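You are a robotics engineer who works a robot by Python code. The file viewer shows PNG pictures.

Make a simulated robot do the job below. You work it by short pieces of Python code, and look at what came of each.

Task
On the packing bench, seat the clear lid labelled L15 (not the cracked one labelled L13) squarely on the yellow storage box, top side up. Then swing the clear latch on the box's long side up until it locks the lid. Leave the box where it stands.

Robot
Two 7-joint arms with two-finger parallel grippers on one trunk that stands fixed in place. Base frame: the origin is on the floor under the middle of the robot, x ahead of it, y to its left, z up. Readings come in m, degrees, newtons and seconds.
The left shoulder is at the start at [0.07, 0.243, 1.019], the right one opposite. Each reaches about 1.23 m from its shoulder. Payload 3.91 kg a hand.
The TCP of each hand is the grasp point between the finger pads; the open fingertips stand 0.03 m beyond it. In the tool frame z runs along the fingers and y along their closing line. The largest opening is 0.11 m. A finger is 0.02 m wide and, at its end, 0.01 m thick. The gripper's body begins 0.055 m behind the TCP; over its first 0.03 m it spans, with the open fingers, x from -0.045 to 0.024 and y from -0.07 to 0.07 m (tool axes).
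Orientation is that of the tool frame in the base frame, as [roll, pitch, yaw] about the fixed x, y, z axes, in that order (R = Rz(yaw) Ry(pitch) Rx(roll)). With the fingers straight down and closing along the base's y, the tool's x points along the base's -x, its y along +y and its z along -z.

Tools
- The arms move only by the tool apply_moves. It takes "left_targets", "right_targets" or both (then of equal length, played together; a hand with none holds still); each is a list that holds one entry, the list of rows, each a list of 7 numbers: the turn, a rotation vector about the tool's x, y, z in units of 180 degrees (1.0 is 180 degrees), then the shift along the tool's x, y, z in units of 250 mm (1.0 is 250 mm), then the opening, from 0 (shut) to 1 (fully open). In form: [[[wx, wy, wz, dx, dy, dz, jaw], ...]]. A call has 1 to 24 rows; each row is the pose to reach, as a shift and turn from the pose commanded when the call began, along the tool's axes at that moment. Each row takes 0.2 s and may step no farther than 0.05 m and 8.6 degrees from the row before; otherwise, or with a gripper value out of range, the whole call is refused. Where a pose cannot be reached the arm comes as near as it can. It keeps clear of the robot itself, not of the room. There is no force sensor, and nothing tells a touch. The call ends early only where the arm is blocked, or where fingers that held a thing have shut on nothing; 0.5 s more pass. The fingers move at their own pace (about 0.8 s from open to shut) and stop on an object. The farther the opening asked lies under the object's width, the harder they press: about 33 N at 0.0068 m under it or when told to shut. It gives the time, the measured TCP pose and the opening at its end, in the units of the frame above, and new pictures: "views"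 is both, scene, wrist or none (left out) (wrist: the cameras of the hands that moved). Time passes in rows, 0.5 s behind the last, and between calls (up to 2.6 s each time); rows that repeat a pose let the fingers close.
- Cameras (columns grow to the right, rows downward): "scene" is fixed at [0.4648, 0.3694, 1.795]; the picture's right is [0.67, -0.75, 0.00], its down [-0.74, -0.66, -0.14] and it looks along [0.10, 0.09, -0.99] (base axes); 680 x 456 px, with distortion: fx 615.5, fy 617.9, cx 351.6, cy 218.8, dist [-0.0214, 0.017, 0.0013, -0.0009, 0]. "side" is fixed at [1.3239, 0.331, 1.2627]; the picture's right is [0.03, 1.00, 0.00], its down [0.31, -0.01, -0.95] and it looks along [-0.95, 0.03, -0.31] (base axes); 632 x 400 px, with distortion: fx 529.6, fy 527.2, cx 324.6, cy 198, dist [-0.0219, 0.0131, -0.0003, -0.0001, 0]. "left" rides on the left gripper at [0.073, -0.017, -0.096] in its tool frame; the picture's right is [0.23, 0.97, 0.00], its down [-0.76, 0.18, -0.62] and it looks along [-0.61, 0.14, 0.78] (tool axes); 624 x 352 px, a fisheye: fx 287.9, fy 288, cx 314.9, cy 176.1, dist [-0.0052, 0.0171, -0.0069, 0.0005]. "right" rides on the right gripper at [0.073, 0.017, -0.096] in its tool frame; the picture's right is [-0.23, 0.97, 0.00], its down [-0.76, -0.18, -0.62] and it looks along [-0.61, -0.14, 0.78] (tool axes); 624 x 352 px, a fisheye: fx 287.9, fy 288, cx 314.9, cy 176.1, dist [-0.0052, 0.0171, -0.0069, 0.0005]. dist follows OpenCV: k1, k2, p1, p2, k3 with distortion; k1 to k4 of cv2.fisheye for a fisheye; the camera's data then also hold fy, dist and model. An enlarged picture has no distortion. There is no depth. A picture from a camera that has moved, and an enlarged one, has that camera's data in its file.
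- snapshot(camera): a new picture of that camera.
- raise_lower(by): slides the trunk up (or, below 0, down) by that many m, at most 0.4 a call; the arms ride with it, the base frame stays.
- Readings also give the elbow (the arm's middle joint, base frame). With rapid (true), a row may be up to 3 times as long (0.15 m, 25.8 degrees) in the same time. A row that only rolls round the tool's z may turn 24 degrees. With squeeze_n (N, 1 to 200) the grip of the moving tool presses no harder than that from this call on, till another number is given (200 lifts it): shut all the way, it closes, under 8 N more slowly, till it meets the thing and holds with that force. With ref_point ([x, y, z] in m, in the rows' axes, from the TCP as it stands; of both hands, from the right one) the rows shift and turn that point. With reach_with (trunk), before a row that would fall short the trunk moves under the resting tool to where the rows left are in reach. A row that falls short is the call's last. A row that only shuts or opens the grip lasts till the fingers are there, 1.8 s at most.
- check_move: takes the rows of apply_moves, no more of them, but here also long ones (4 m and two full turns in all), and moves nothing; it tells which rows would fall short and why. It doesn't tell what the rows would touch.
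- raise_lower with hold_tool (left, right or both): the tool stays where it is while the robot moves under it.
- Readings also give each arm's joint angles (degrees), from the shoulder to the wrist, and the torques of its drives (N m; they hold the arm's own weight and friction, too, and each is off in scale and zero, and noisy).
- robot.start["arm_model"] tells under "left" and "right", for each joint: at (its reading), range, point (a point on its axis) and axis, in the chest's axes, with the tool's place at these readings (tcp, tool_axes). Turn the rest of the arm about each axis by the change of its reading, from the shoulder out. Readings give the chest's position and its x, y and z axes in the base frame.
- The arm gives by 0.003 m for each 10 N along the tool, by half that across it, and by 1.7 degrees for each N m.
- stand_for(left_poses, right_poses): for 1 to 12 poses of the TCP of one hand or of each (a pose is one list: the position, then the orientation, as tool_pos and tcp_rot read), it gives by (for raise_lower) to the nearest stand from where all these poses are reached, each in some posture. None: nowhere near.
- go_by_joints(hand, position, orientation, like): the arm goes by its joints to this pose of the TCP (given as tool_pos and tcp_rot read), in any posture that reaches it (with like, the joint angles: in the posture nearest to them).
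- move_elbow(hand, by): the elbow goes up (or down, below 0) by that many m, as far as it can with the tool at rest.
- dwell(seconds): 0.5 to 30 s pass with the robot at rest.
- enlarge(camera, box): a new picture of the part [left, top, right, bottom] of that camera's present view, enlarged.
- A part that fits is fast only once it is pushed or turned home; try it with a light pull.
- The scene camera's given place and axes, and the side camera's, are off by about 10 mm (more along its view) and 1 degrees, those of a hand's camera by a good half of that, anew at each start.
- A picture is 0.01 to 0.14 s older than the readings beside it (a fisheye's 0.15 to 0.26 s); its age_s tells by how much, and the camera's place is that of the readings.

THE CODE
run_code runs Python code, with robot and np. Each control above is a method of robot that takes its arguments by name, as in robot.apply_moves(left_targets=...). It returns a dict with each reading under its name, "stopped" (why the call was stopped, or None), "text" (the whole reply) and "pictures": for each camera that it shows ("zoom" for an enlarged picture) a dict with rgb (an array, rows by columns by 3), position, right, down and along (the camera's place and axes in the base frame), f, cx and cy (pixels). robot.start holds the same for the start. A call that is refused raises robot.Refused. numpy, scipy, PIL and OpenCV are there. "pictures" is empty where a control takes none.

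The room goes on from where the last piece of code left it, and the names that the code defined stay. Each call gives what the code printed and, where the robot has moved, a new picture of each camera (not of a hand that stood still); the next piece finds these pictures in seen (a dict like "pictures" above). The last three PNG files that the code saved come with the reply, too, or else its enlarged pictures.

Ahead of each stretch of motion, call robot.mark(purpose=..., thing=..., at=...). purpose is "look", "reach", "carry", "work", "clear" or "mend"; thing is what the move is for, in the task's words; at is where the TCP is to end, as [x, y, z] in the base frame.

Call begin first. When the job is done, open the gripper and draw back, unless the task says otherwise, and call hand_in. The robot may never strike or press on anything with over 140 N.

Request:
begin()

```text
The code runs in /workdir/runs/start0.
time: 0.0
left_tool_pos: [0.599, 0.6558, 1.1243]
left_tcp_rot: [-179.9, 0.0, 180.0]
left_opening: 0.1097
left_joint angles: [136.5, 81.3, -108.2, 100.0, 101.8, -115.8, 20.3]
left_joint torques: [22.72, -31.1, 18.11, -2.04, 0.16, 0.04, -0.1]
left_elbow: [0.1595, 0.7719, 1.0952]
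right_tool_pos: [0.6378, 0.0749, 1.1153]
right_tcp_rot: [-179.9, 0.1, -180.0]
right_opening: 0.1099
right_joint angles: [96.0, 18.1, -64.1, 103.7, -77.2, 115.1, -90.2]
right_joint torques: [43.64, 0.4, 19.1, -4.19, 0.01, -0.31, 0.1]
right_elbow: [0.5915, -0.3799, 1.0906]
trunk travel left (down, up): [-0.464, 0.476]
chest position: [0.0081, 0.0042, 1.0165]
chest axes: [[1.0, -0.0002, -0.0082], [0.0002, 1.0, -0.0044], [0.0082, 0.0044, 1.0]]
at 0 s; pictures: scene, right, left, side
```

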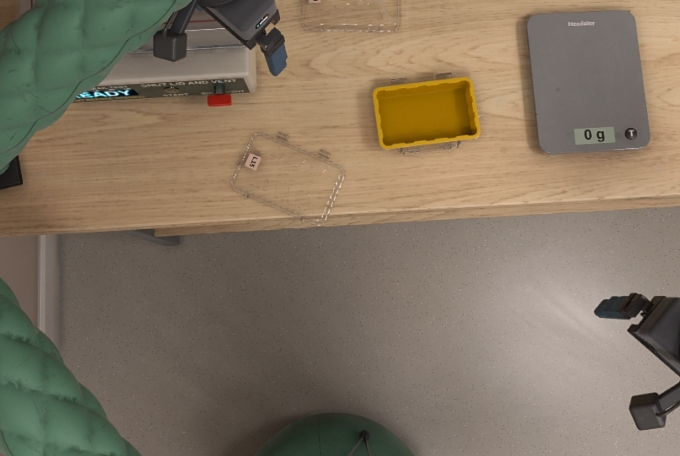

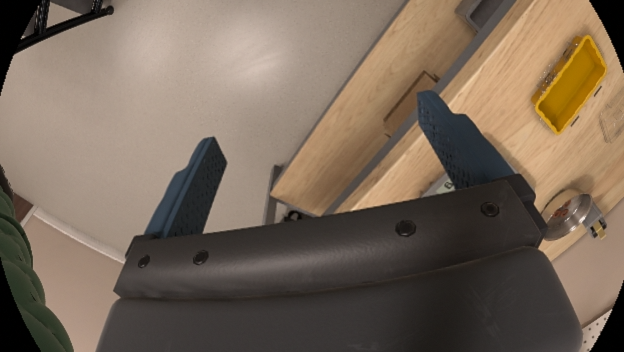

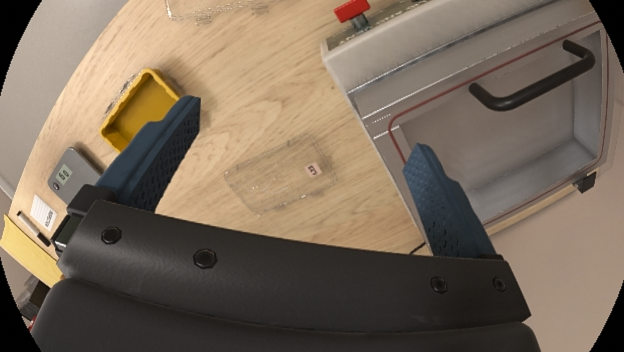

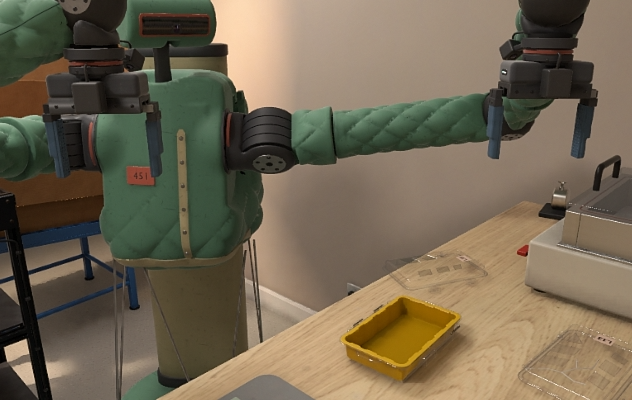

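```python
print(robot.start.keys())
print(robot.start['text'])
for k,v in robot.start['pictures'].items():
    print(k,{a:b for a,b in v.items() if a!='rgb'})
print(robot.start['arm_model'])
z1=robot.enlarge(camera='scene',box=[220,120,360,235])
z2=robot.enlarge(camera='scene',box=[360,60,500,165])
z3=robot.enlarge(camera='side',box=[330,280,480,390])
print({a:b for a,b in z1['pictures']['zoom'].items() if a!='rgb'}, z1['pictures']['zoom']['rgb'].shape)
```

```text
dict_keys(['stopped', 'text', 'time', 'left_tool_pos', 'left_tcp_rot', 'left_opening', 'left_joint angles', 'left_joint torques', 'left_elbow', 'right_tool_pos', 'right_tcp_rot', 'right_opening', 'right_joint angles', 'right_joint torques', 'right_elbow', 'trunk travel left (down, up)', 'chest position', 'chest axes', 'pictures', 'arm_model'])
time: 0.0
left_tool_pos: [0.599, 0.6558, 1.1243]
left_tcp_rot: [-179.9, 0.0, 180.0]
left_opening: 0.1097
left_joint angles: [136.5, 81.3, -108.2, 100.0, 101.8, -115.8, 20.3]
left_joint torques: [22.72, -31.1, 18.11, -2.04, 0.16, 0.04, -0.1]
left_elbow: [0.1595, 0.7719, 1.0952]
right_tool_pos: [0.6378, 0.0749, 1.1153]
right_tcp_rot: [-179.9, 0.1, -180.0]
right_opening: 0.1099
right_joint angles: [96.0, 18.1, -64.1, 103.7, -77.2, 115.1, -90.2]
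right_joint torques: [43.64, 0.4, 19.1, -4.19, 0.01, -0.31, 0.1]
right_elbow: [0.5915, -0.3799, 1.0906]
trunk travel left (down, up): [-0.464, 0.476]
chest position: [0.0081, 0.0042, 1.0165]
chest axes: [[1.0, -0.0002, -0.0082], [0.0002, 1.0, -0.0044], [0.0082, 0.0044, 1.0]]
scene {'position': array([0.4648, 0.3694, 1.795 ]), 'right': array([ 0.6669, -0.7452,  0.    ]), 'down': array([-0.7382, -0.6607, -0.1362]), 'along': array([ 0.1015,  0.0908, -0.9907]), 'f': 615.5, 'cx': 351.6, 'cy': 218.8, 'fy': 617.9, 'dist': array([-0.0214,  0.017 ,  0.0013, -0.0009,  0.    ]), 'model': 'radial', 'age_s': 0.09}
right {'position': array([0.5639, 0.0914, 1.2108]), 'right': array([ 0.2283,  0.9736, -0.0018]), 'down': array([ 0.7626, -0.1778,  0.622 ]), 'along': array([ 0.6052, -0.1434, -0.783 ]), 'f': 287.9, 'cx': 314.9, 'cy': 176.1, 'fy': 288.0, 'dist': array([-0.0052,  0.0171, -0.0069,  0.0005]), 'model': 'fisheye', 'age_s': 0.174}
left {'position': array([0.5259, 0.6372, 1.2196]), 'right': array([-2.293e-01,  9.734e-01, -4.000e-04]), 'down': array([0.7627, 0.1799, 0.6213]), 'along': array([ 0.6048,  0.1422, -0.7836]), 'f': 287.9, 'cx': 314.9, 'cy': 176.1, 'fy': 288.0, 'dist': array([-0.0052,  0.0171, -0.0069,  0.0005]), 'model': 'fisheye', 'age_s': 0.192}
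side {'position': array([1.3239, 0.331 , 1.2627]), 'right': array([0.0333, 0.9994, 0.    ]), 'down': array([ 0.313 , -0.0104, -0.9497]), 'along': array([-0.9492,  0.0316, -0.3132]), 'f': 529.6, 'cx': 324.6, 'cy': 198.0, 'fy': 527.2, 'dist': array([-0.0219,  0.0131, -0.0003, -0.0001,  0.    ]), 'model': 'radial', 'age_s': 0.095}
{'left': {'at': [136.55, 81.27, -108.18, 100.02, 101.81, -115.83, 20.3], 'range': [[-66.0, 170.0], [-23.0, 147.0], [-147.0, 147.0], [2.0, 144.0], [-164.0, 164.0], [-115.0, 115.0], [-172.0, 172.0]], 'point': [[0.0616, 0.1514, 0.0019], [0.0616, 0.238, 0.0023], [0.0784, 0.3983, 0.021], [0.1498, 0.7669, 0.0823], [0.2929, 0.7516, 0.1608], [0.5771, 0.6444, 0.3123], [0.578, 0.6448, 0.2574]], 'axis': [[0.0, -1.0, -0.0044], [-0.7316, -0.003, 0.6818], [-0.1034, -0.9879, -0.1153], [0.4848, 0.0512, -0.8731], [-0.8373, 0.3158, -0.4463], [-0.3467, -0.9379, -0.0132], [-0.0157, -0.0083, 0.9998]], 'slides': [False, False, False, False, False, False, False], 'tcp': [0.5801, 0.6459, 0.1224], 'tool_axes': [[-0.9999, -0.0001, -0.0157], [-0.0002, 1.0, 0.0083], [0.0157, 0.0083, -0.9998]]}, 'right': {'at': [96.01, 18.09, -64.07, 103.72, -77.25, 115.11, -90.25], 'range': [[-66.0, 170.0], [-23.0, 147.0], [-147.0, 147.0], [2.0, 144.0], [-164.0, 164.0], [-115.0, 115.0], [-172.0, 172.0]], 'point': [[0.0616, -0.1604, 0.0005], [0.0616, -0.247, 0.0002], [0.2149, -0.2974, 0.0173], [0.5809, -0.3835, 0.0749], [0.6166, -0.2431, 0.1517], [0.6157, 0.0632, 0.2981], [0.6166, 0.0636, 0.2431]], 'axis': [[0.0, -1.0, -0.0044], [0.1129, 0.0044, -0.9936], [0.9445, -0.311, 0.1059], [-0.2364, -0.4195, 0.8764], [-0.0024, 0.9023, 0.4312], [-0.9999, 0.0047, -0.0156], [0.0156, 0.0075, -0.9999]], 'slides': [False, False, False, False, False, False, False], 'tcp': [0.6187, 0.0646, 0.1081], 'tool_axes':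 [[-0.9999, 0.0005, -0.0156], [0.0003, 1.0, 0.0075], [0.0156, 0.0075, -0.9999]]}}
{'position': array([0.4648, 0.3694, 1.795 ]), 'right': array([ 0.6669, -0.7452,  0.    ]), 'down': array([-0.7382, -0.6607, -0.1362]), 'along': array([ 0.1015,  0.0908, -0.9907]), 'f': 2444.1, 'cx': 584.7, 'cy': 391.4, 'age_s': 0.09} (455, 680, 3)
at 0 s; pictures: 002_zoom.png, 003_zoom.png, 004_zoom.png
```

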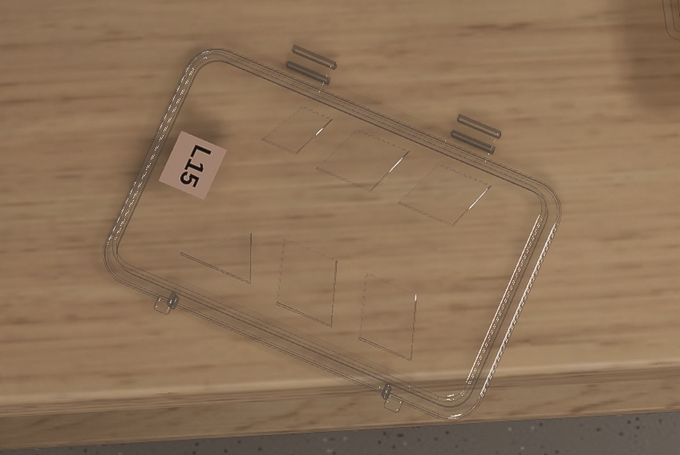

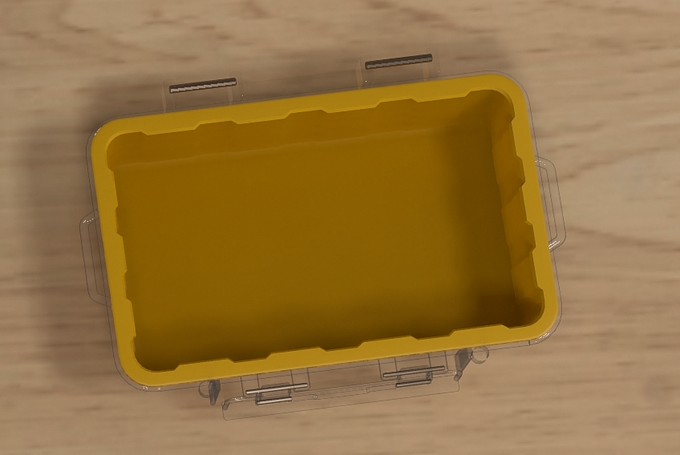

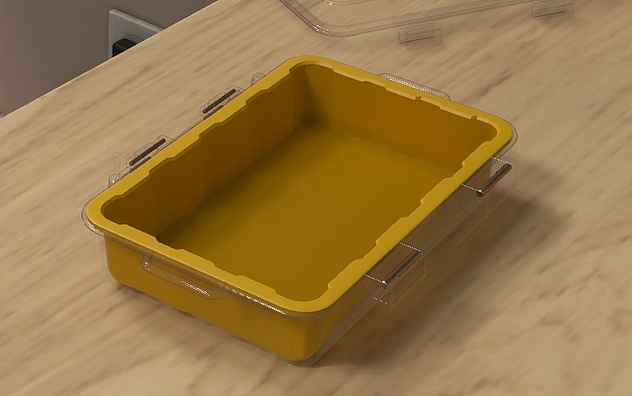

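```python
z4=robot.enlarge(camera='side',box=[380,235,500,310])
z5=robot.enlarge(camera='scene',box=[390,125,470,165])
z6=robot.enlarge(camera='right',box=[510,25,624,140])
```

```text
at 0 s; pictures: 005_zoom.png, 006_zoom.png, 007_zoom.png
```

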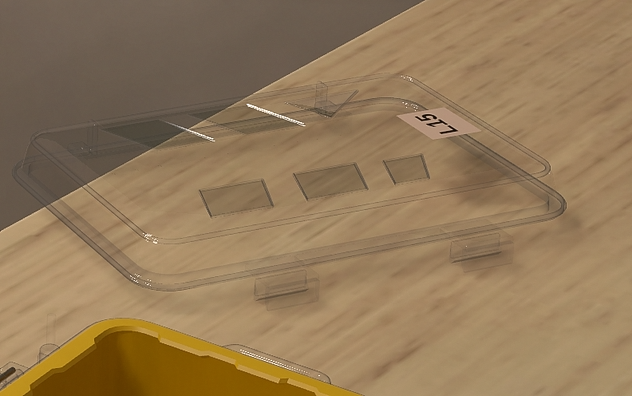

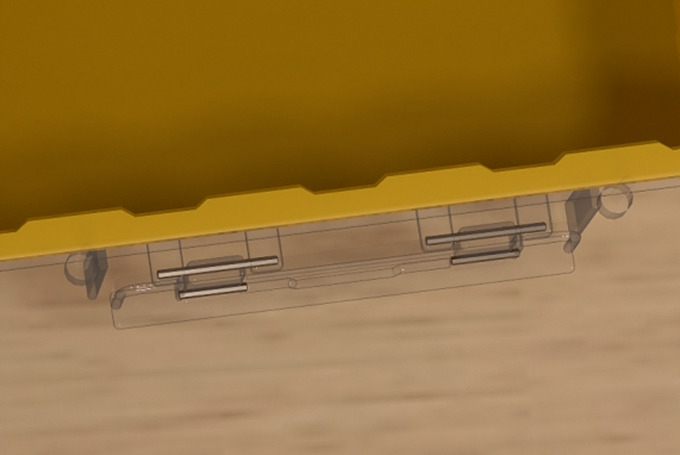

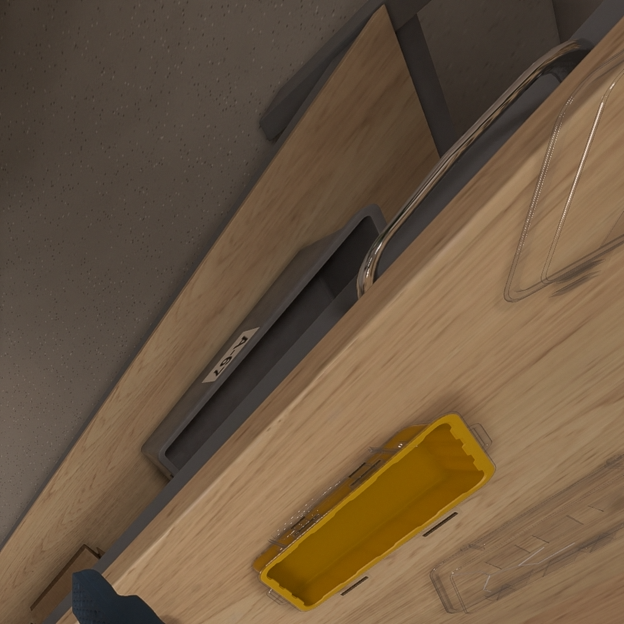

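```python
import cv2
from PIL import Image
from scipy.spatial.transform import Rotation as Rot
def P(z): return z['pictures']['zoom']
def ray(c,u,v):
    f=c['f']; fy=c.get('fy',f)
    K=np.array([[f,0,c['cx']],[0,fy,c['cy']],[0,0,1.]])
    p=np.array([[[u,v]]],float)
    m=c.get('model')
    if m=='fisheye': q=cv2.fisheye.undistortPoints(p,K,np.array(c['dist'],float))[0,0]
    elif m=='radial': q=cv2.undistortPoints(p,K,np.array(c['dist'],float))[0,0]
    else: q=np.array([(u-c['cx'])/f,(v-c['cy'])/fy])
    d=q[0]*np.array(c['right'])+q[1]*np.array(c['down'])+np.array(c['along'])
    return np.array(c['position']),d/np.linalg.norm(d)
def proj(c,X):
    X=np.atleast_2d(np.array(X,float))-np.array(c['position'])
    Q=np.stack([X@c['right'],X@c['down'],X@c['along']],1)
    f=c['f']; fy=c.get('fy',f)
    K=np.array([[f,0,c['cx']],[0,fy,c['cy']],[0,0,1.]])
    m=c.get('model')
    if m=='fisheye': return cv2.fisheye.projectPoints(Q[None],np.zeros(3),np.zeros(3),K,np.array(c['dist'],float))[0][0]
    if m=='radial': return cv2.projectPoints(Q,np.zeros(3),np.zeros(3),K,np.array(c['dist'],float))[0][:,0]
    return np.stack([f*Q[:,0]/Q[:,2]+c['cx'],fy*Q[:,1]/Q[:,2]+c['cy']],1)
def onz(c,u,v,z):
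    o,d=ray(c,u,v); return o+d*(z-o[2])/d[2]
def tri(*obs):
    A=np.zeros((3,3));b=np.zeros(3);rs=[]
    for c,u,v in obs:
        o,d=ray(c,u,v);M=np.eye(3)-np.outer(d,d);A+=M;b+=M@o;rs.append((o,d))
    X=np.linalg.solve(A,b)
    return X,[round(float(np.linalg.norm(np.cross(X-o,d)))*1000,1) for o,d in rs]
np.set_printoptions(precision=4,suppress=True)
# hinge pins ends
print(tri((P(z2),169,90),(P(z3),510,165)))
print(tri((P(z2),236,81),(P(z3),480,194)))
print(tri((P(z2),366,66),(P(z3),419,252)))
print(tri((P(z2),432,57),(P(z3),385,284)))
print('label',tri((P(z1),193,165),(P(z4),439,124)))
z7=robot.enlarge(camera='left',box=[85,55,205,160])
z8=robot.enlarge(camera='left',box=[210,120,350,230])
z9=robot.enlarge(camera='side',box=[330,290,420,350])
```

```text
(array([0.7492, 0.5338, 0.9028]), [13.5, 13.5])
(array([0.7673, 0.5184, 0.9028]), [13.6, 13.6])
(array([0.8019, 0.4886, 0.9035]), [13.1, 13.1])
(array([0.8197, 0.4736, 0.9041]), [13.0, 13.0])
label (array([0.5203, 0.6059, 0.8901]), [14.4, 14.4])
at 0 s; pictures: 008_zoom.png, 009_zoom.png, 010_zoom.png
```

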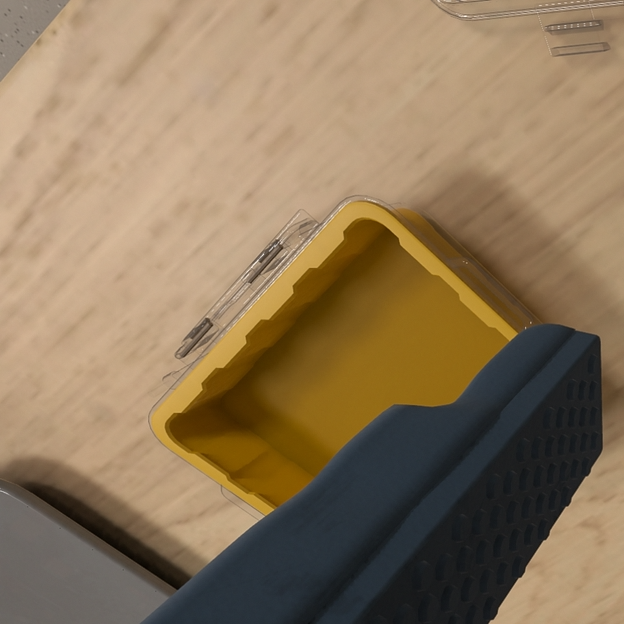

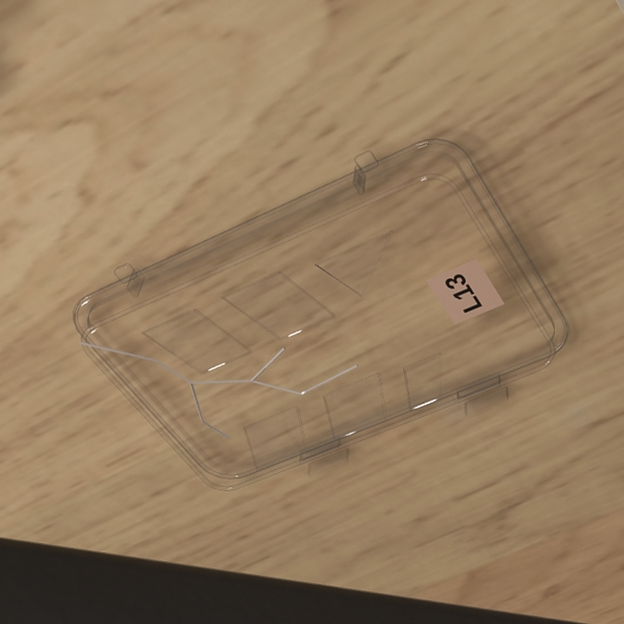

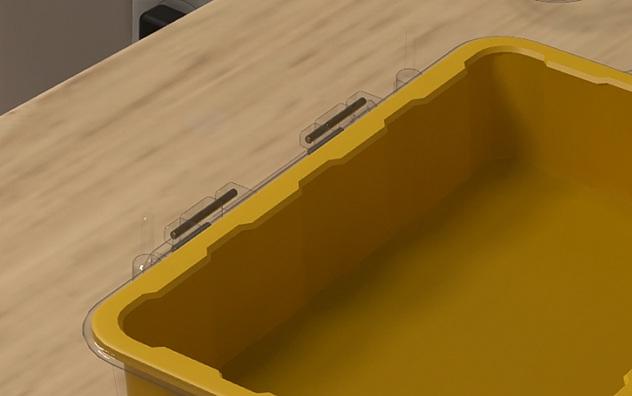

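```python
za=robot.enlarge(camera='side',box=[470,85,610,175])
zb=robot.enlarge(camera='side',box=[30,100,180,195])
zc=robot.enlarge(camera='scene',box=[210,5,330,85])
```

```text
at 0 s; pictures: 011_zoom.png, 012_zoom.png, 013_zoom.png
```

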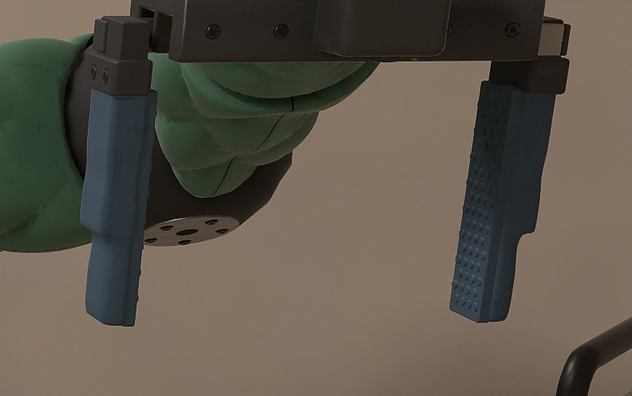

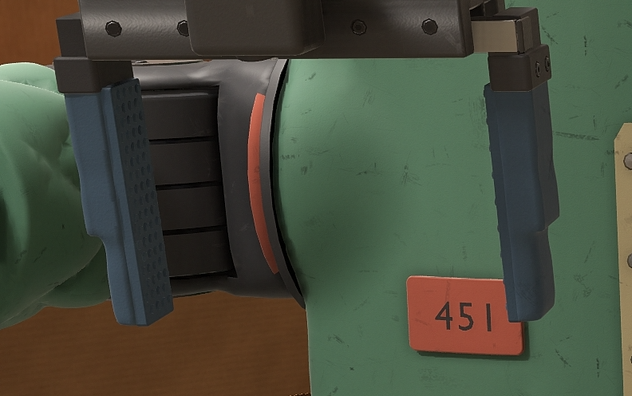

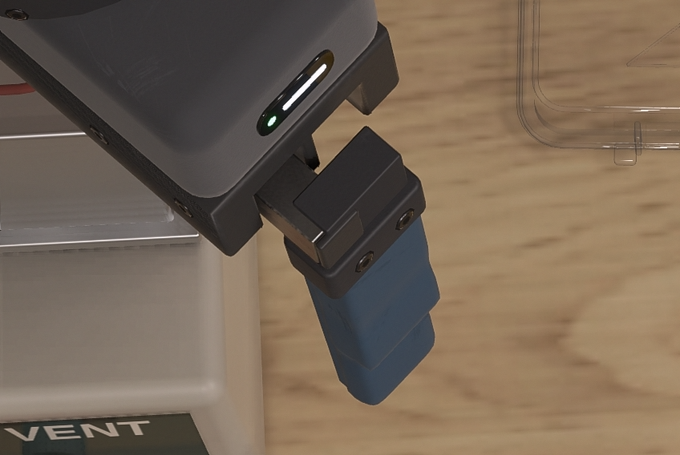

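```python
zd=robot.enlarge(camera='scene',box=[570,270,680,345])
ze=robot.enlarge(camera='left',box=[130,80,230,180])
zf=robot.enlarge(camera='left',box=[380,130,480,230])
```

```text
at 0 s; pictures: 014_zoom.png, 015_zoom.png, 016_zoom.png
```

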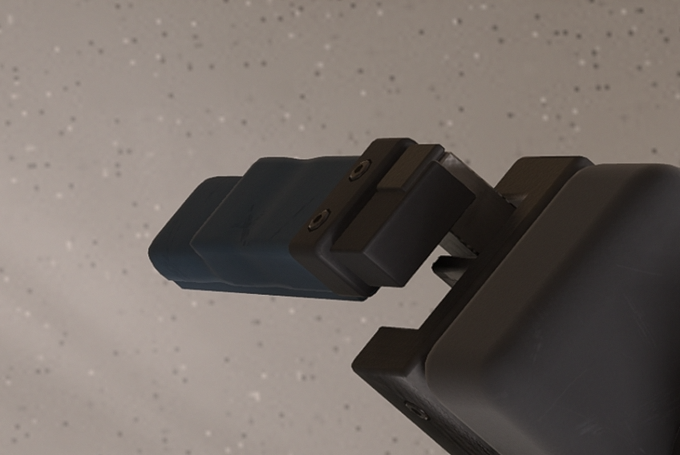

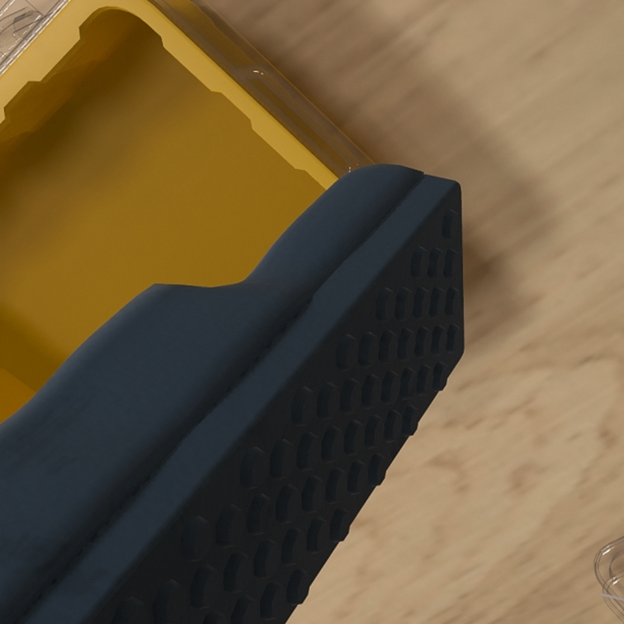

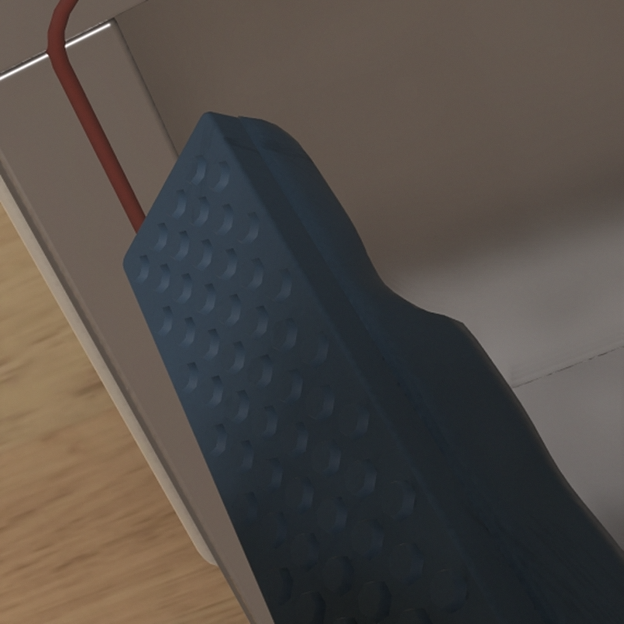

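```python
S0=robot.start
def pose(r,h): return np.array(r[h+'_tool_pos']),Rot.from_euler('xyz',r[h+'_tcp_rot'],degrees=True).as_matrix()
pL,RL=pose(S0,'left');pR,RR=pose(S0,'right')
def tips(p,R,op,s):
    return np.array([p+R@np.array([x,s*(op/2+t),0.03]) for t in (0,0.01) for x in (0.01,-0.01)])
for n,z,p,R,ss in [('za',za,pL,RL,(-1,1)),('zb',zb,pR,RR,(-1,1)),('zc',zc,pL,RL,(-1,)),('zd',zd,pR,RR,(1,)),('ze',ze,pL,RL,(-1,)),('zf',zf,pL,RL,(1,))]:
    for s in ss: print(n,s,P(z)['f'],proj(P(z),tips(p,R,0.1098,s)).round(0).tolist())
zg=robot.enlarge(camera='right',box=[150,120,250,220])
zh=robot.enlarge(camera='right',box=[395,75,495,175])
for n,z,p,R,ss in [('zg',zg,pR,RR,(-1,)),('zh',zh,pR,RR,(1,))]:
    for s in ss: print(n,s,P(z)['f'],proj(P(z),tips(p,R,0.1098,s)).round(0).tolist())
zi=robot.enlarge(camera='left',box=[150,0,290,60])
```

```text
za -1 2303.8 [[119.0, 275.0], [140.0, 288.0], [89.0, 275.0], [110.0, 289.0]]
za 1 2303.8 [[447.0, 273.0], [477.0, 286.0], [477.0, 273.0], [507.0, 286.0]]
zb -1 2184.1 [[193.0, 265.0], [166.0, 281.0], [161.0, 265.0], [134.0, 281.0]]
zb 1 2184.1 [[535.0, 263.0], [519.0, 279.0], [566.0, 263.0], [550.0, 278.0]]
zc -1 3475.0 [[374.0, 496.0], [439.0, 428.0], [409.0, 527.0], [474.0, 458.0]]
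zd 1 3732.0 [[210.0, 410.0], [277.0, 329.0], [168.0, 374.0], [235.0, 293.0]]
ze -1 1302.9 [[525.0, 207.0], [525.0, 376.0], [421.0, 185.0], [430.0, 358.0]]
zf 1 1468.7 [[233.0, 123.0], [147.0, 277.0], [324.0, 143.0], [232.0, 293.0]]
zg -1 1467.1 [[414.0, 183.0], [498.0, 336.0], [323.0, 202.0], [413.0, 353.0]]
zh 1 1316.4 [[146.0, 233.0], [144.0, 403.0], [250.0, 211.0], [239.0, 385.0]]
at 0 s; pictures: 017_zoom.png, 018_zoom.png, 019_zoom.png
```

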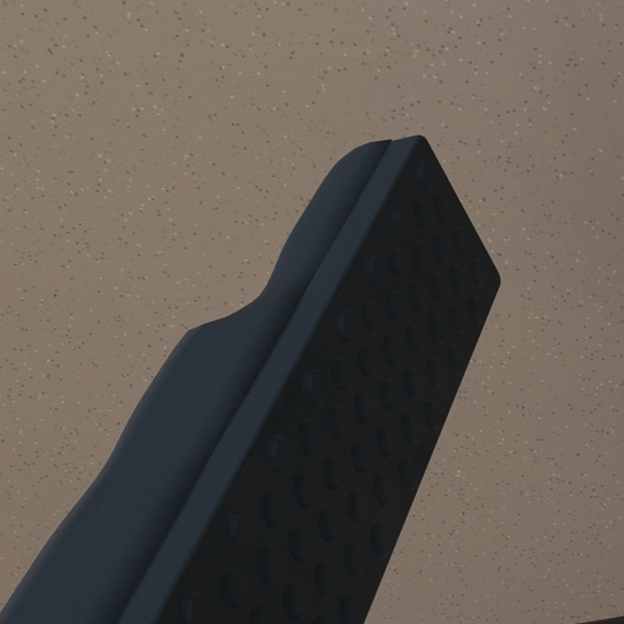

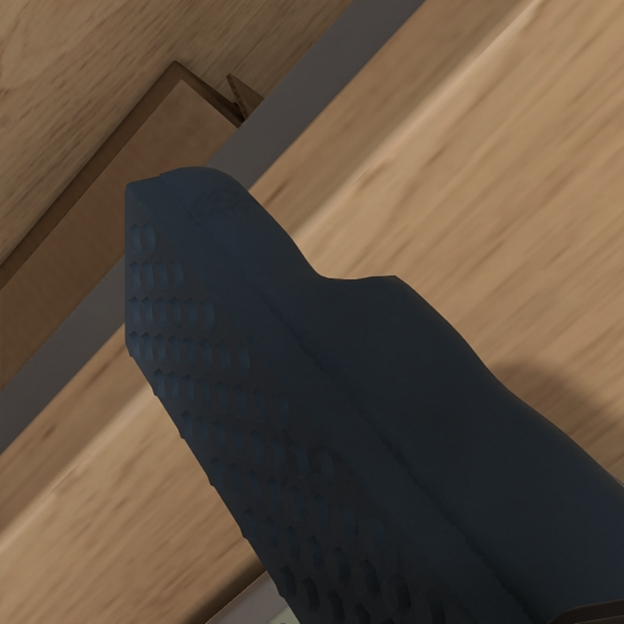

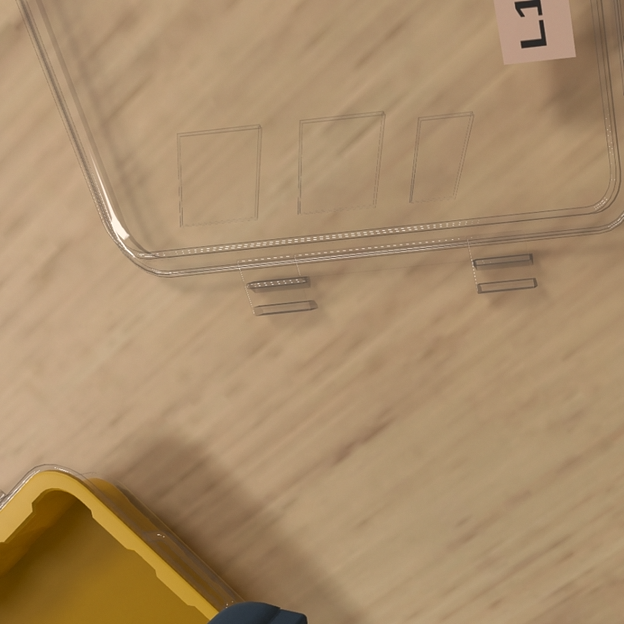

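```python
zj=robot.enlarge(camera='side',box=[510,320,632,400])
zk=robot.enlarge(camera='scene',box=[290,0,410,30])
zl=robot.enlarge(camera='left',box=[35,135,115,215])
```

```text
at 0 s; pictures: 020_zoom.png, 021_zoom.png, 022_zoom.png
```

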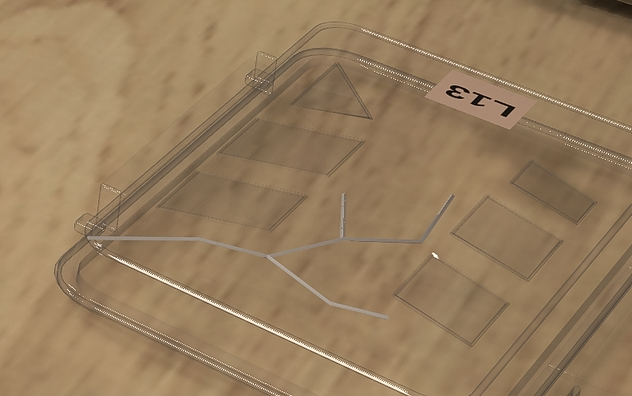

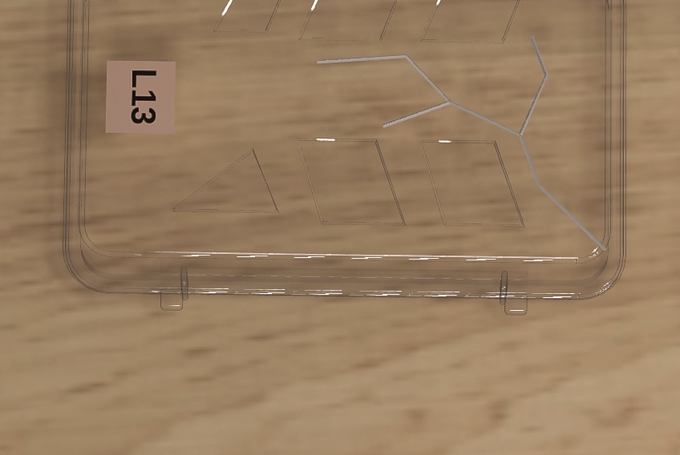

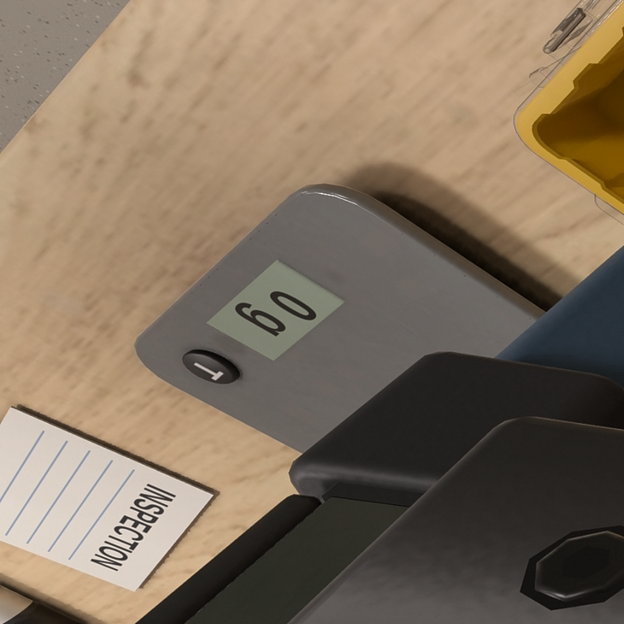

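```python
zm=robot.enlarge(camera='scene',box=[550,95,663,171])
zn=robot.enlarge(camera='scene',box=[160,60,273,136])
zo=robot.enlarge(camera='left',box=[310,0,400,70])
```

```text
at 0 s; pictures: 023_zoom.png, 024_zoom.png, 025_zoom.png
```

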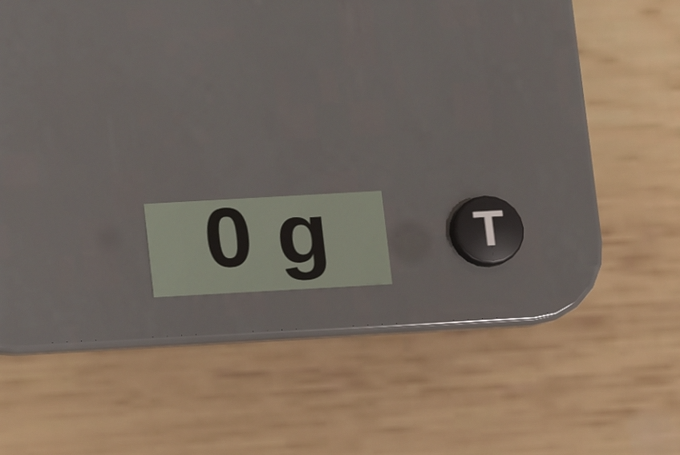

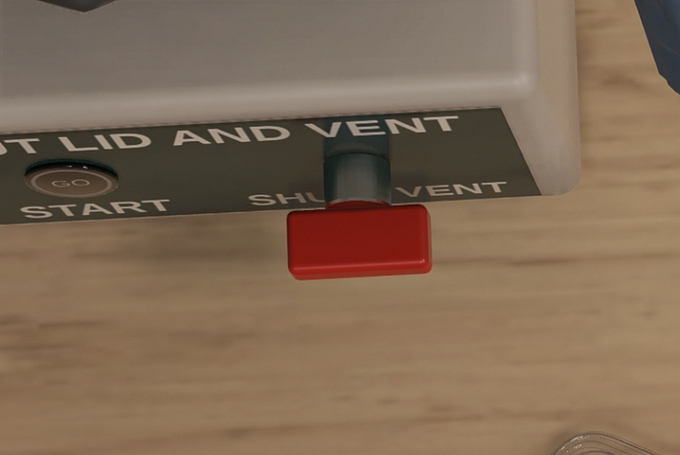

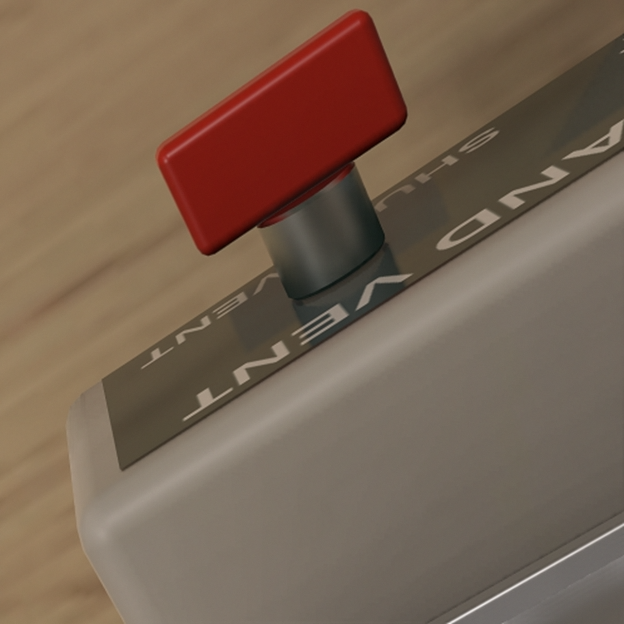

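```python
from scipy.optimize import least_squares
def V(z,name):
    c=dict(z['pictures']['zoom']) if 'pictures' in z else dict(z)
    c['name']=name; return c
views={}
for n,z,cam in [('z1',z1,'scene'),('z2',z2,'scene'),('z3',z3,'side'),('z4',z4,'side'),('z5',z5,'scene'),('z6',z6,'right'),('z7',z7,'left'),('z8',z8,'left'),('z9',z9,'side'),('za',za,'side'),('zb',zb,'side'),('zc',zc,'scene'),('zd',zd,'scene'),('ze',ze,'left'),('zf',zf,'left'),('zg',zg,'right'),('zh',zh,'right'),('zi',zi,'left'),('zj',zj,'side'),('zk',zk,'scene'),('zl',zl,'left'),('zm',zm,'scene'),('zn',zn,'scene'),('zo',zo,'left')]:
    views[n]=V(z,cam)
for n in ['z6','z7','z8','zl']: print(n,{a:b for a,b in views[n].items() if a!='rgb'})
CAMS=['scene','side','left','right']
corr={k:np.zeros(6) for k in CAMS}
def fix(c,cr=None):
    d=(cr or corr)[c['name']]
    R=np.stack([c['right'],c['down'],c['along']],1)
    U,_,Wt=np.linalg.svd(R);R=U@Wt
    R2=R@Rot.from_rotvec(d[3:]).as_matrix()
    o=dict(c);o['position']=np.array(c['position'])+R@d[:3];o['right'],o['down'],o['along']=R2.T
    return o
def T(p,R,x,y,z=0.03): return p+R@np.array([x,y,z])
h=0.0549
known=[('ze',T(pL,RL,.01,-h),459,180,4),('ze',T(pL,RL,-.01,-h),463,357,4),('zf',T(pL,RL,.01,h),207,111,4),('zf',T(pL,RL,-.01,h),123,265,4),
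('zg',T(pR,RR,.01,-h),423,134,4),('zg',T(pR,RR,-.01,-h),501,282,4),('zh',T(pR,RR,.01,h),126,185,4),('zh',T(pR,RR,-.01,h),126,346,4),
('za',T(pL,RL,-.01,-h),135,326,3),('za',T(pL,RL,.01,h),450,309,3),('za',T(pL,RL,-.01,h),478,322,3),
('zb',T(pR,RR,.01,-h),173,309,3),('zb',T(pR,RR,-.01,-h),147,325,3),('zb',T(pR,RR,-.01,h),508,321,3),
('zc',T(pL,RL,.009,-h-.009),372,406,7),('zc',T(pL,RL,-.009,-h-.009),436,342,7),('zd',T(pR,RR,.009,h+.009),147,256,7),('zd',T(pR,RR,-.009,h+.009),207,177,7)]
pts={
'h1':[('z2',169,90),('z3',510,165),('z6',457,513)],'h2':[('z2',236,81),('z3',480,194),('z6',424,535)],
'h3':[('z2',366,66),('z3',419,252),('z6',367,577)],'h4':[('z2',432,57),('z3',385,284),('z6',342,594)],
'p1':[('z5',158,274),('z9',364,100),('z7',279,241)],'p2':[('z5',278,260),('z9',308,140)],'p3':[('z5',427,241),('z9',235,192)],'p4':[('z5',547,227),('z9',173,235),('z7',178,356)],
'A15':[('z1',181,130),('z4',481,131),('zi',575,57)],'B15':[('z1',227,150),('z4',434,140),('zi',504,65)],'C15':[('z1',205,199),('z4',397,115)],'D15':[('z1',159,180),('z4',443,107)],
'A13':[('zk',107,61),('zj',537,98),('z8',504,305)],'B13':[('zk',175,61),('zj',514,130),('z8',455,324)],'C13':[('zk',175,133),('zj',425,98),('z8',431,278)],'D13':[('zk',106,132),('zj',451,68),('z8',479,260)],
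'c1':[('zk',318,62),('zj',453,195),('z8',357,366)],'c2':[('zk',407,57),('zj',422,242),('z8',302,393)],'c3':[('zk',449,102),('zj',343,239),('z8',252,381)],'c4':[('zk',521,135),('zj',267,256),('z8',191,383)],'c5':[('zk',384,126),('zj',344,193),('z8',285,348)],'c6':[('zk',546,74),('zj',331,303),('z8',203,422)],
's1':[('zm',144,204),('zl',345,301)],'s2':[('zm',381,191),('zl',274,361)],'s3':[('zm',392,284),('zl',207,322)],'s4':[('zm',154,297),('zl',278,260)],
'm1':[('zn',500,107),('zo',121,471)],'m2':[('zn',541,195),('zo',102,379)],
}
def BA(verbose=True):
    global corr,XYZ
    names=list(pts)
    x0=np.concatenate([np.concatenate([corr[k] for k in CAMS])]+[tri(*[(fix(views[o[0]]),o[1],o[2]) for o in pts[n]])[0] for n in names])
    def res(x,lab=False):
        cr={k:x[6*i:6*i+6] for i,k in enumerate(CAMS)}
        cs={n:fix(c,cr) for n,c in views.items() if n in used}
        r=[];L=[]
        for k in CAMS:
            s=(0.01,0.017) if k in('scene','side') else (0.004,0.009)
            r+=list(cr[k][:3]/s[0])+list(cr[k][3:]/s[1])
        for v,X,u,w,s in known:
            e=(proj(cs[v],X)[0]-[u,w]);r+=list(e/s);L.append((v,'known',e))
        for i,n in enumerate(names):
            X=x[24+3*i:27+3*i]
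            for o in pts[n]:
                e=proj(cs[o[0]],X)[0]-o[1:3];r+=list(e/(o[3] if len(o)>3 else 1.5));L.append((o[0],n,e))
        return L if lab else np.array(r)
    used={k[0] for k in known}|{o[0] for n in names for o in pts[n]}
    s=least_squares(res,x0,loss='soft_l1',f_scale=2,x_scale=0.001)
    corr={k:s.x[6*i:6*i+6] for i,k in enumerate(CAMS)}
    XYZ={n:s.x[24+3*i:27+3*i] for i,n in enumerate(names)}
    cov=np.linalg.inv(s.jac.T@s.jac)
    for k in CAMS: print(k,corr[k][:3]*1000,np.degrees(corr[k][3:]))
    if verbose:
        for v,n,e in res(s.x,True):
            if np.linalg.norm(e)>2.5: print('res',v,n,e.round(1))
        for i,n in enumerate(names): print(n,XYZ[n],(np.sqrt(np.diag(cov))[24+3*i:27+3*i]*1000).round(1))
BA()
```

```text
z6 {'position': array([0.5639, 0.0914, 1.2108]), 'right': array([ 0.2283,  0.9736, -0.0018]), 'down': array([ 0.7626, -0.1778,  0.622 ]), 'along': array([ 0.6052, -0.1434, -0.783 ]), 'f': 312.8, 'cx': -47.0, 'cy': 670.6, 'age_s': 0.174, 'name': 'right'}
z7 {'position': array([0.5259, 0.6372, 1.2196]), 'right': array([-0.2293,  0.9734, -0.0004]), 'down': array([0.7627, 0.1799, 0.6213]), 'along': array([ 0.6048,  0.1422, -0.7836]), 'f': 877.3, 'cx': 976.6, 'cy': 594.8, 'age_s': 0.192, 'name': 'left'}
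z8 {'position': array([0.5259, 0.6372, 1.2196]), 'right': array([-0.2293,  0.9734, -0.0004]), 'down': array([0.7627, 0.1799, 0.6213]), 'along': array([ 0.6048,  0.1422, -0.7836]), 'f': 1220.9, 'cx': 472.2, 'cy': 317.0, 'age_s': 0.192, 'name': 'left'}
zl {'position': array([0.5259, 0.6372, 1.2196]), 'right': array([-0.2293,  0.9734, -0.0004]), 'down': array([0.7627, 0.1799, 0.6213]), 'along': array([ 0.6048,  0.1422, -0.7836]), 'f': 981.5, 'cx': 1440.4, 'cy': 317.5, 'age_s': 0.192, 'name': 'left'}
scene [ 1.0029 13.4397  6.3505] [-0.6708  0.4533  0.2213]
side [-2.1547 -5.8071  6.6148] [0.5825 0.32   0.2732]
left [2.8489 1.5224 4.9925] [ 0.2145  0.5607 -0.015 ]
right [-0.0932  4.9898 -3.7344] [-0.4035  0.1872  0.3977]
res ze known [2.5 2. ]
res zf known [-0.4 -3. ]
res zf known [-3.5  2.5]
res zg known [-1.6 -2.5]
res zg known [2.5 2.3]
res zh known [-0.3 -3.7]
res zh known [-0.4  5. ]
res za known [ 3.3 -1. ]
res za known [-4.1 -1.6]
res zb known [-3.1  0.4]
res zc known [-3.7  1.3]
res zc known [-9.   2.8]
res zd known [ 2.3 -1. ]
res zd known [2.5 5.1]
res z7 p1 [0.2 4.2]
res z8 C13 [-2.9  1.3]
h1 [0.736  0.522  0.9081] [1.1 0.7 1. ]
h2 [0.7535 0.5069 0.9079] [1.1 0.7 1. ]
h3 [0.7873 0.4772 0.9081] [1.1 0.7 1.1]
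h4 [0.8046 0.4623 0.9084] [1.1 0.7 1.2]
p1 [0.6739 0.4331 0.9055] [1.1 0.5 0.7]
p2 [0.6898 0.4192 0.9055] [1.1 0.5 0.7]
p3 [0.7095 0.4021 0.9056] [1.1 0.6 0.7]
p4 [0.7252 0.3882 0.9058] [1.1 0.6 0.8]
A15 [0.5182 0.6056 0.8994] [1.1 0.5 1.1]
B15 [0.524  0.5883 0.8992] [1.1 0.5 1. ]
C15 [0.5045 0.5819 0.8993] [1.2 0.6 1.2]
D15 [0.4984 0.5991 0.8991] [1.2 0.6 1.2]
A13 [0.7638 0.7111 0.8998] [1.2 0.7 1.1]
B13 [0.7763 0.6979 0.899 ] [1.2 0.7 1.1]
C13 [0.7605 0.6846 0.8983] [1.2 0.7 1.1]
D13 [0.7485 0.6979 0.8993] [1.2 0.7 1. ]
c1 [0.8017 0.6689 0.8988] [1.2 0.7 1.2]
c2 [0.8188 0.6522 0.8984] [1.2 0.7 1.3]
c3 [0.8168 0.6348 0.8985] [1.2 0.7 1.3]
c4 [0.8225 0.6141 0.8987] [1.2 0.7 1.3]
c5 [0.7997 0.6435 0.8988] [1.2 0.7 1.2]
c6 [0.84   0.6203 0.8988] [1.2 0.7 1.4]
s1 [0.8651 0.2708 0.8988] [1.4 1.  1.8]
s2 [0.9073 0.2285 0.899 ] [1.6 1.1 2.1]
s3 [0.8905 0.2115 0.8986] [1.5 1.1 2. ]
s4 [0.8485 0.254  0.8985] [1.4 1.  1.8]
m1 [0.586  0.6696 0.9581] [0.9 0.5 2.1]
m2 [0.5858 0.6692 0.897 ] [1.2 0.6 2.2]
at 0 s; pictures: none, as the robot has not moved
```

```python
def frame(o,ang):
    a=np.radians(ang);return np.array(o,float),np.array([[np.cos(a),-np.sin(a),0],[np.sin(a),np.cos(a),0],[0,0,1]])
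def W(F,q): return F[0]+np.array(q,float)@F[1].T
def Lc(F,X): return (np.array(X)-F[0])@F[1]
def rect(c,F,z,ur=(-0.09,0.09),vr=(-0.075,0.075),s=6000,grid=True,gain=1.0):
    us=np.arange(ur[0],ur[1],1/s);vs=np.arange(vr[1],vr[0],-1/s)
    U,Vv=np.meshgrid(us,vs)
    X=W(F,np.stack([U.ravel(),Vv.ravel(),np.full(U.size,z)],1))
    p=proj(c,X).reshape(U.shape+(2,)).astype(np.float32)
    im=cv2.remap(np.ascontiguousarray(c['rgb']),p[...,0],p[...,1],cv2.INTER_CUBIC)
    im=np.clip((im.astype(float)-110)*gain+125,0,255).astype(np.uint8)
    if grid:
        for u in np.arange(np.ceil(ur[0]*100),ur[1]*100):
            x=int(round((u/100-ur[0])*s))
            cv2.putText(im,'%d'%(u*10),(x-10,12),0,0.4,(255,255,255),1)
            for v in np.arange(np.ceil(vr[0]*100),vr[1]*100):
                y=int(round((vr[1]-v/100)*s));cv2.drawMarker(im,(x,y),(0,255,255),0,5,1)
        for v in np.arange(np.ceil(vr[0]*100),vr[1]*100):
            y=int(round((vr[1]-v/100)*s));cv2.putText(im,'%d'%(v*10),(2,y+4),0,0.4,(255,255,255),1)
    return im
def save(im,n): Image.fromarray(im).save(n)
FB=frame([0.735,0.4514,0],-41.1)
print({n:(Lc(FB,XYZ[n])*1000).round(1).tolist() for n in ['h1','h2','h3','h4','p1','p2','p3','p4']})
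save(rect(fix(views['z2']),FB,0.908,gain=1.5),'rb.png')
c=fix(views['z1']);print(onz(c,333,233,0.89), onz(c,293,48,.885),onz(c,501,135,.885))
FL=frame(list(onz(c,333,233,0.89)[:2])+[0],-71.3)
save(rect(c,FL,0.8992,gain=2),'rl.png')
save(rect(fix(views['z4']),FL,0.8992,gain=2),'rl2.png')
```

```text
{'h1': [-45.7, 53.9, 908.1], 'h2': [-22.5, 53.9, 907.9], 'h3': [22.5, 53.9, 908.1], 'h4': [45.3, 53.9, 908.4], 'p1': [-34.0, -54.0, 905.5], 'p2': [-12.9, -53.9, 905.5], 'p3': [13.2, -53.9, 905.6], 'p4': [34.2, -54.1, 905.8]}
[0.5271 0.5397 0.89  ] [0.5701 0.5998 0.885 ] [0.5973 0.5187 0.885 ]
at 0 s; pictures: rb.png, rl.png, rl2.png
```

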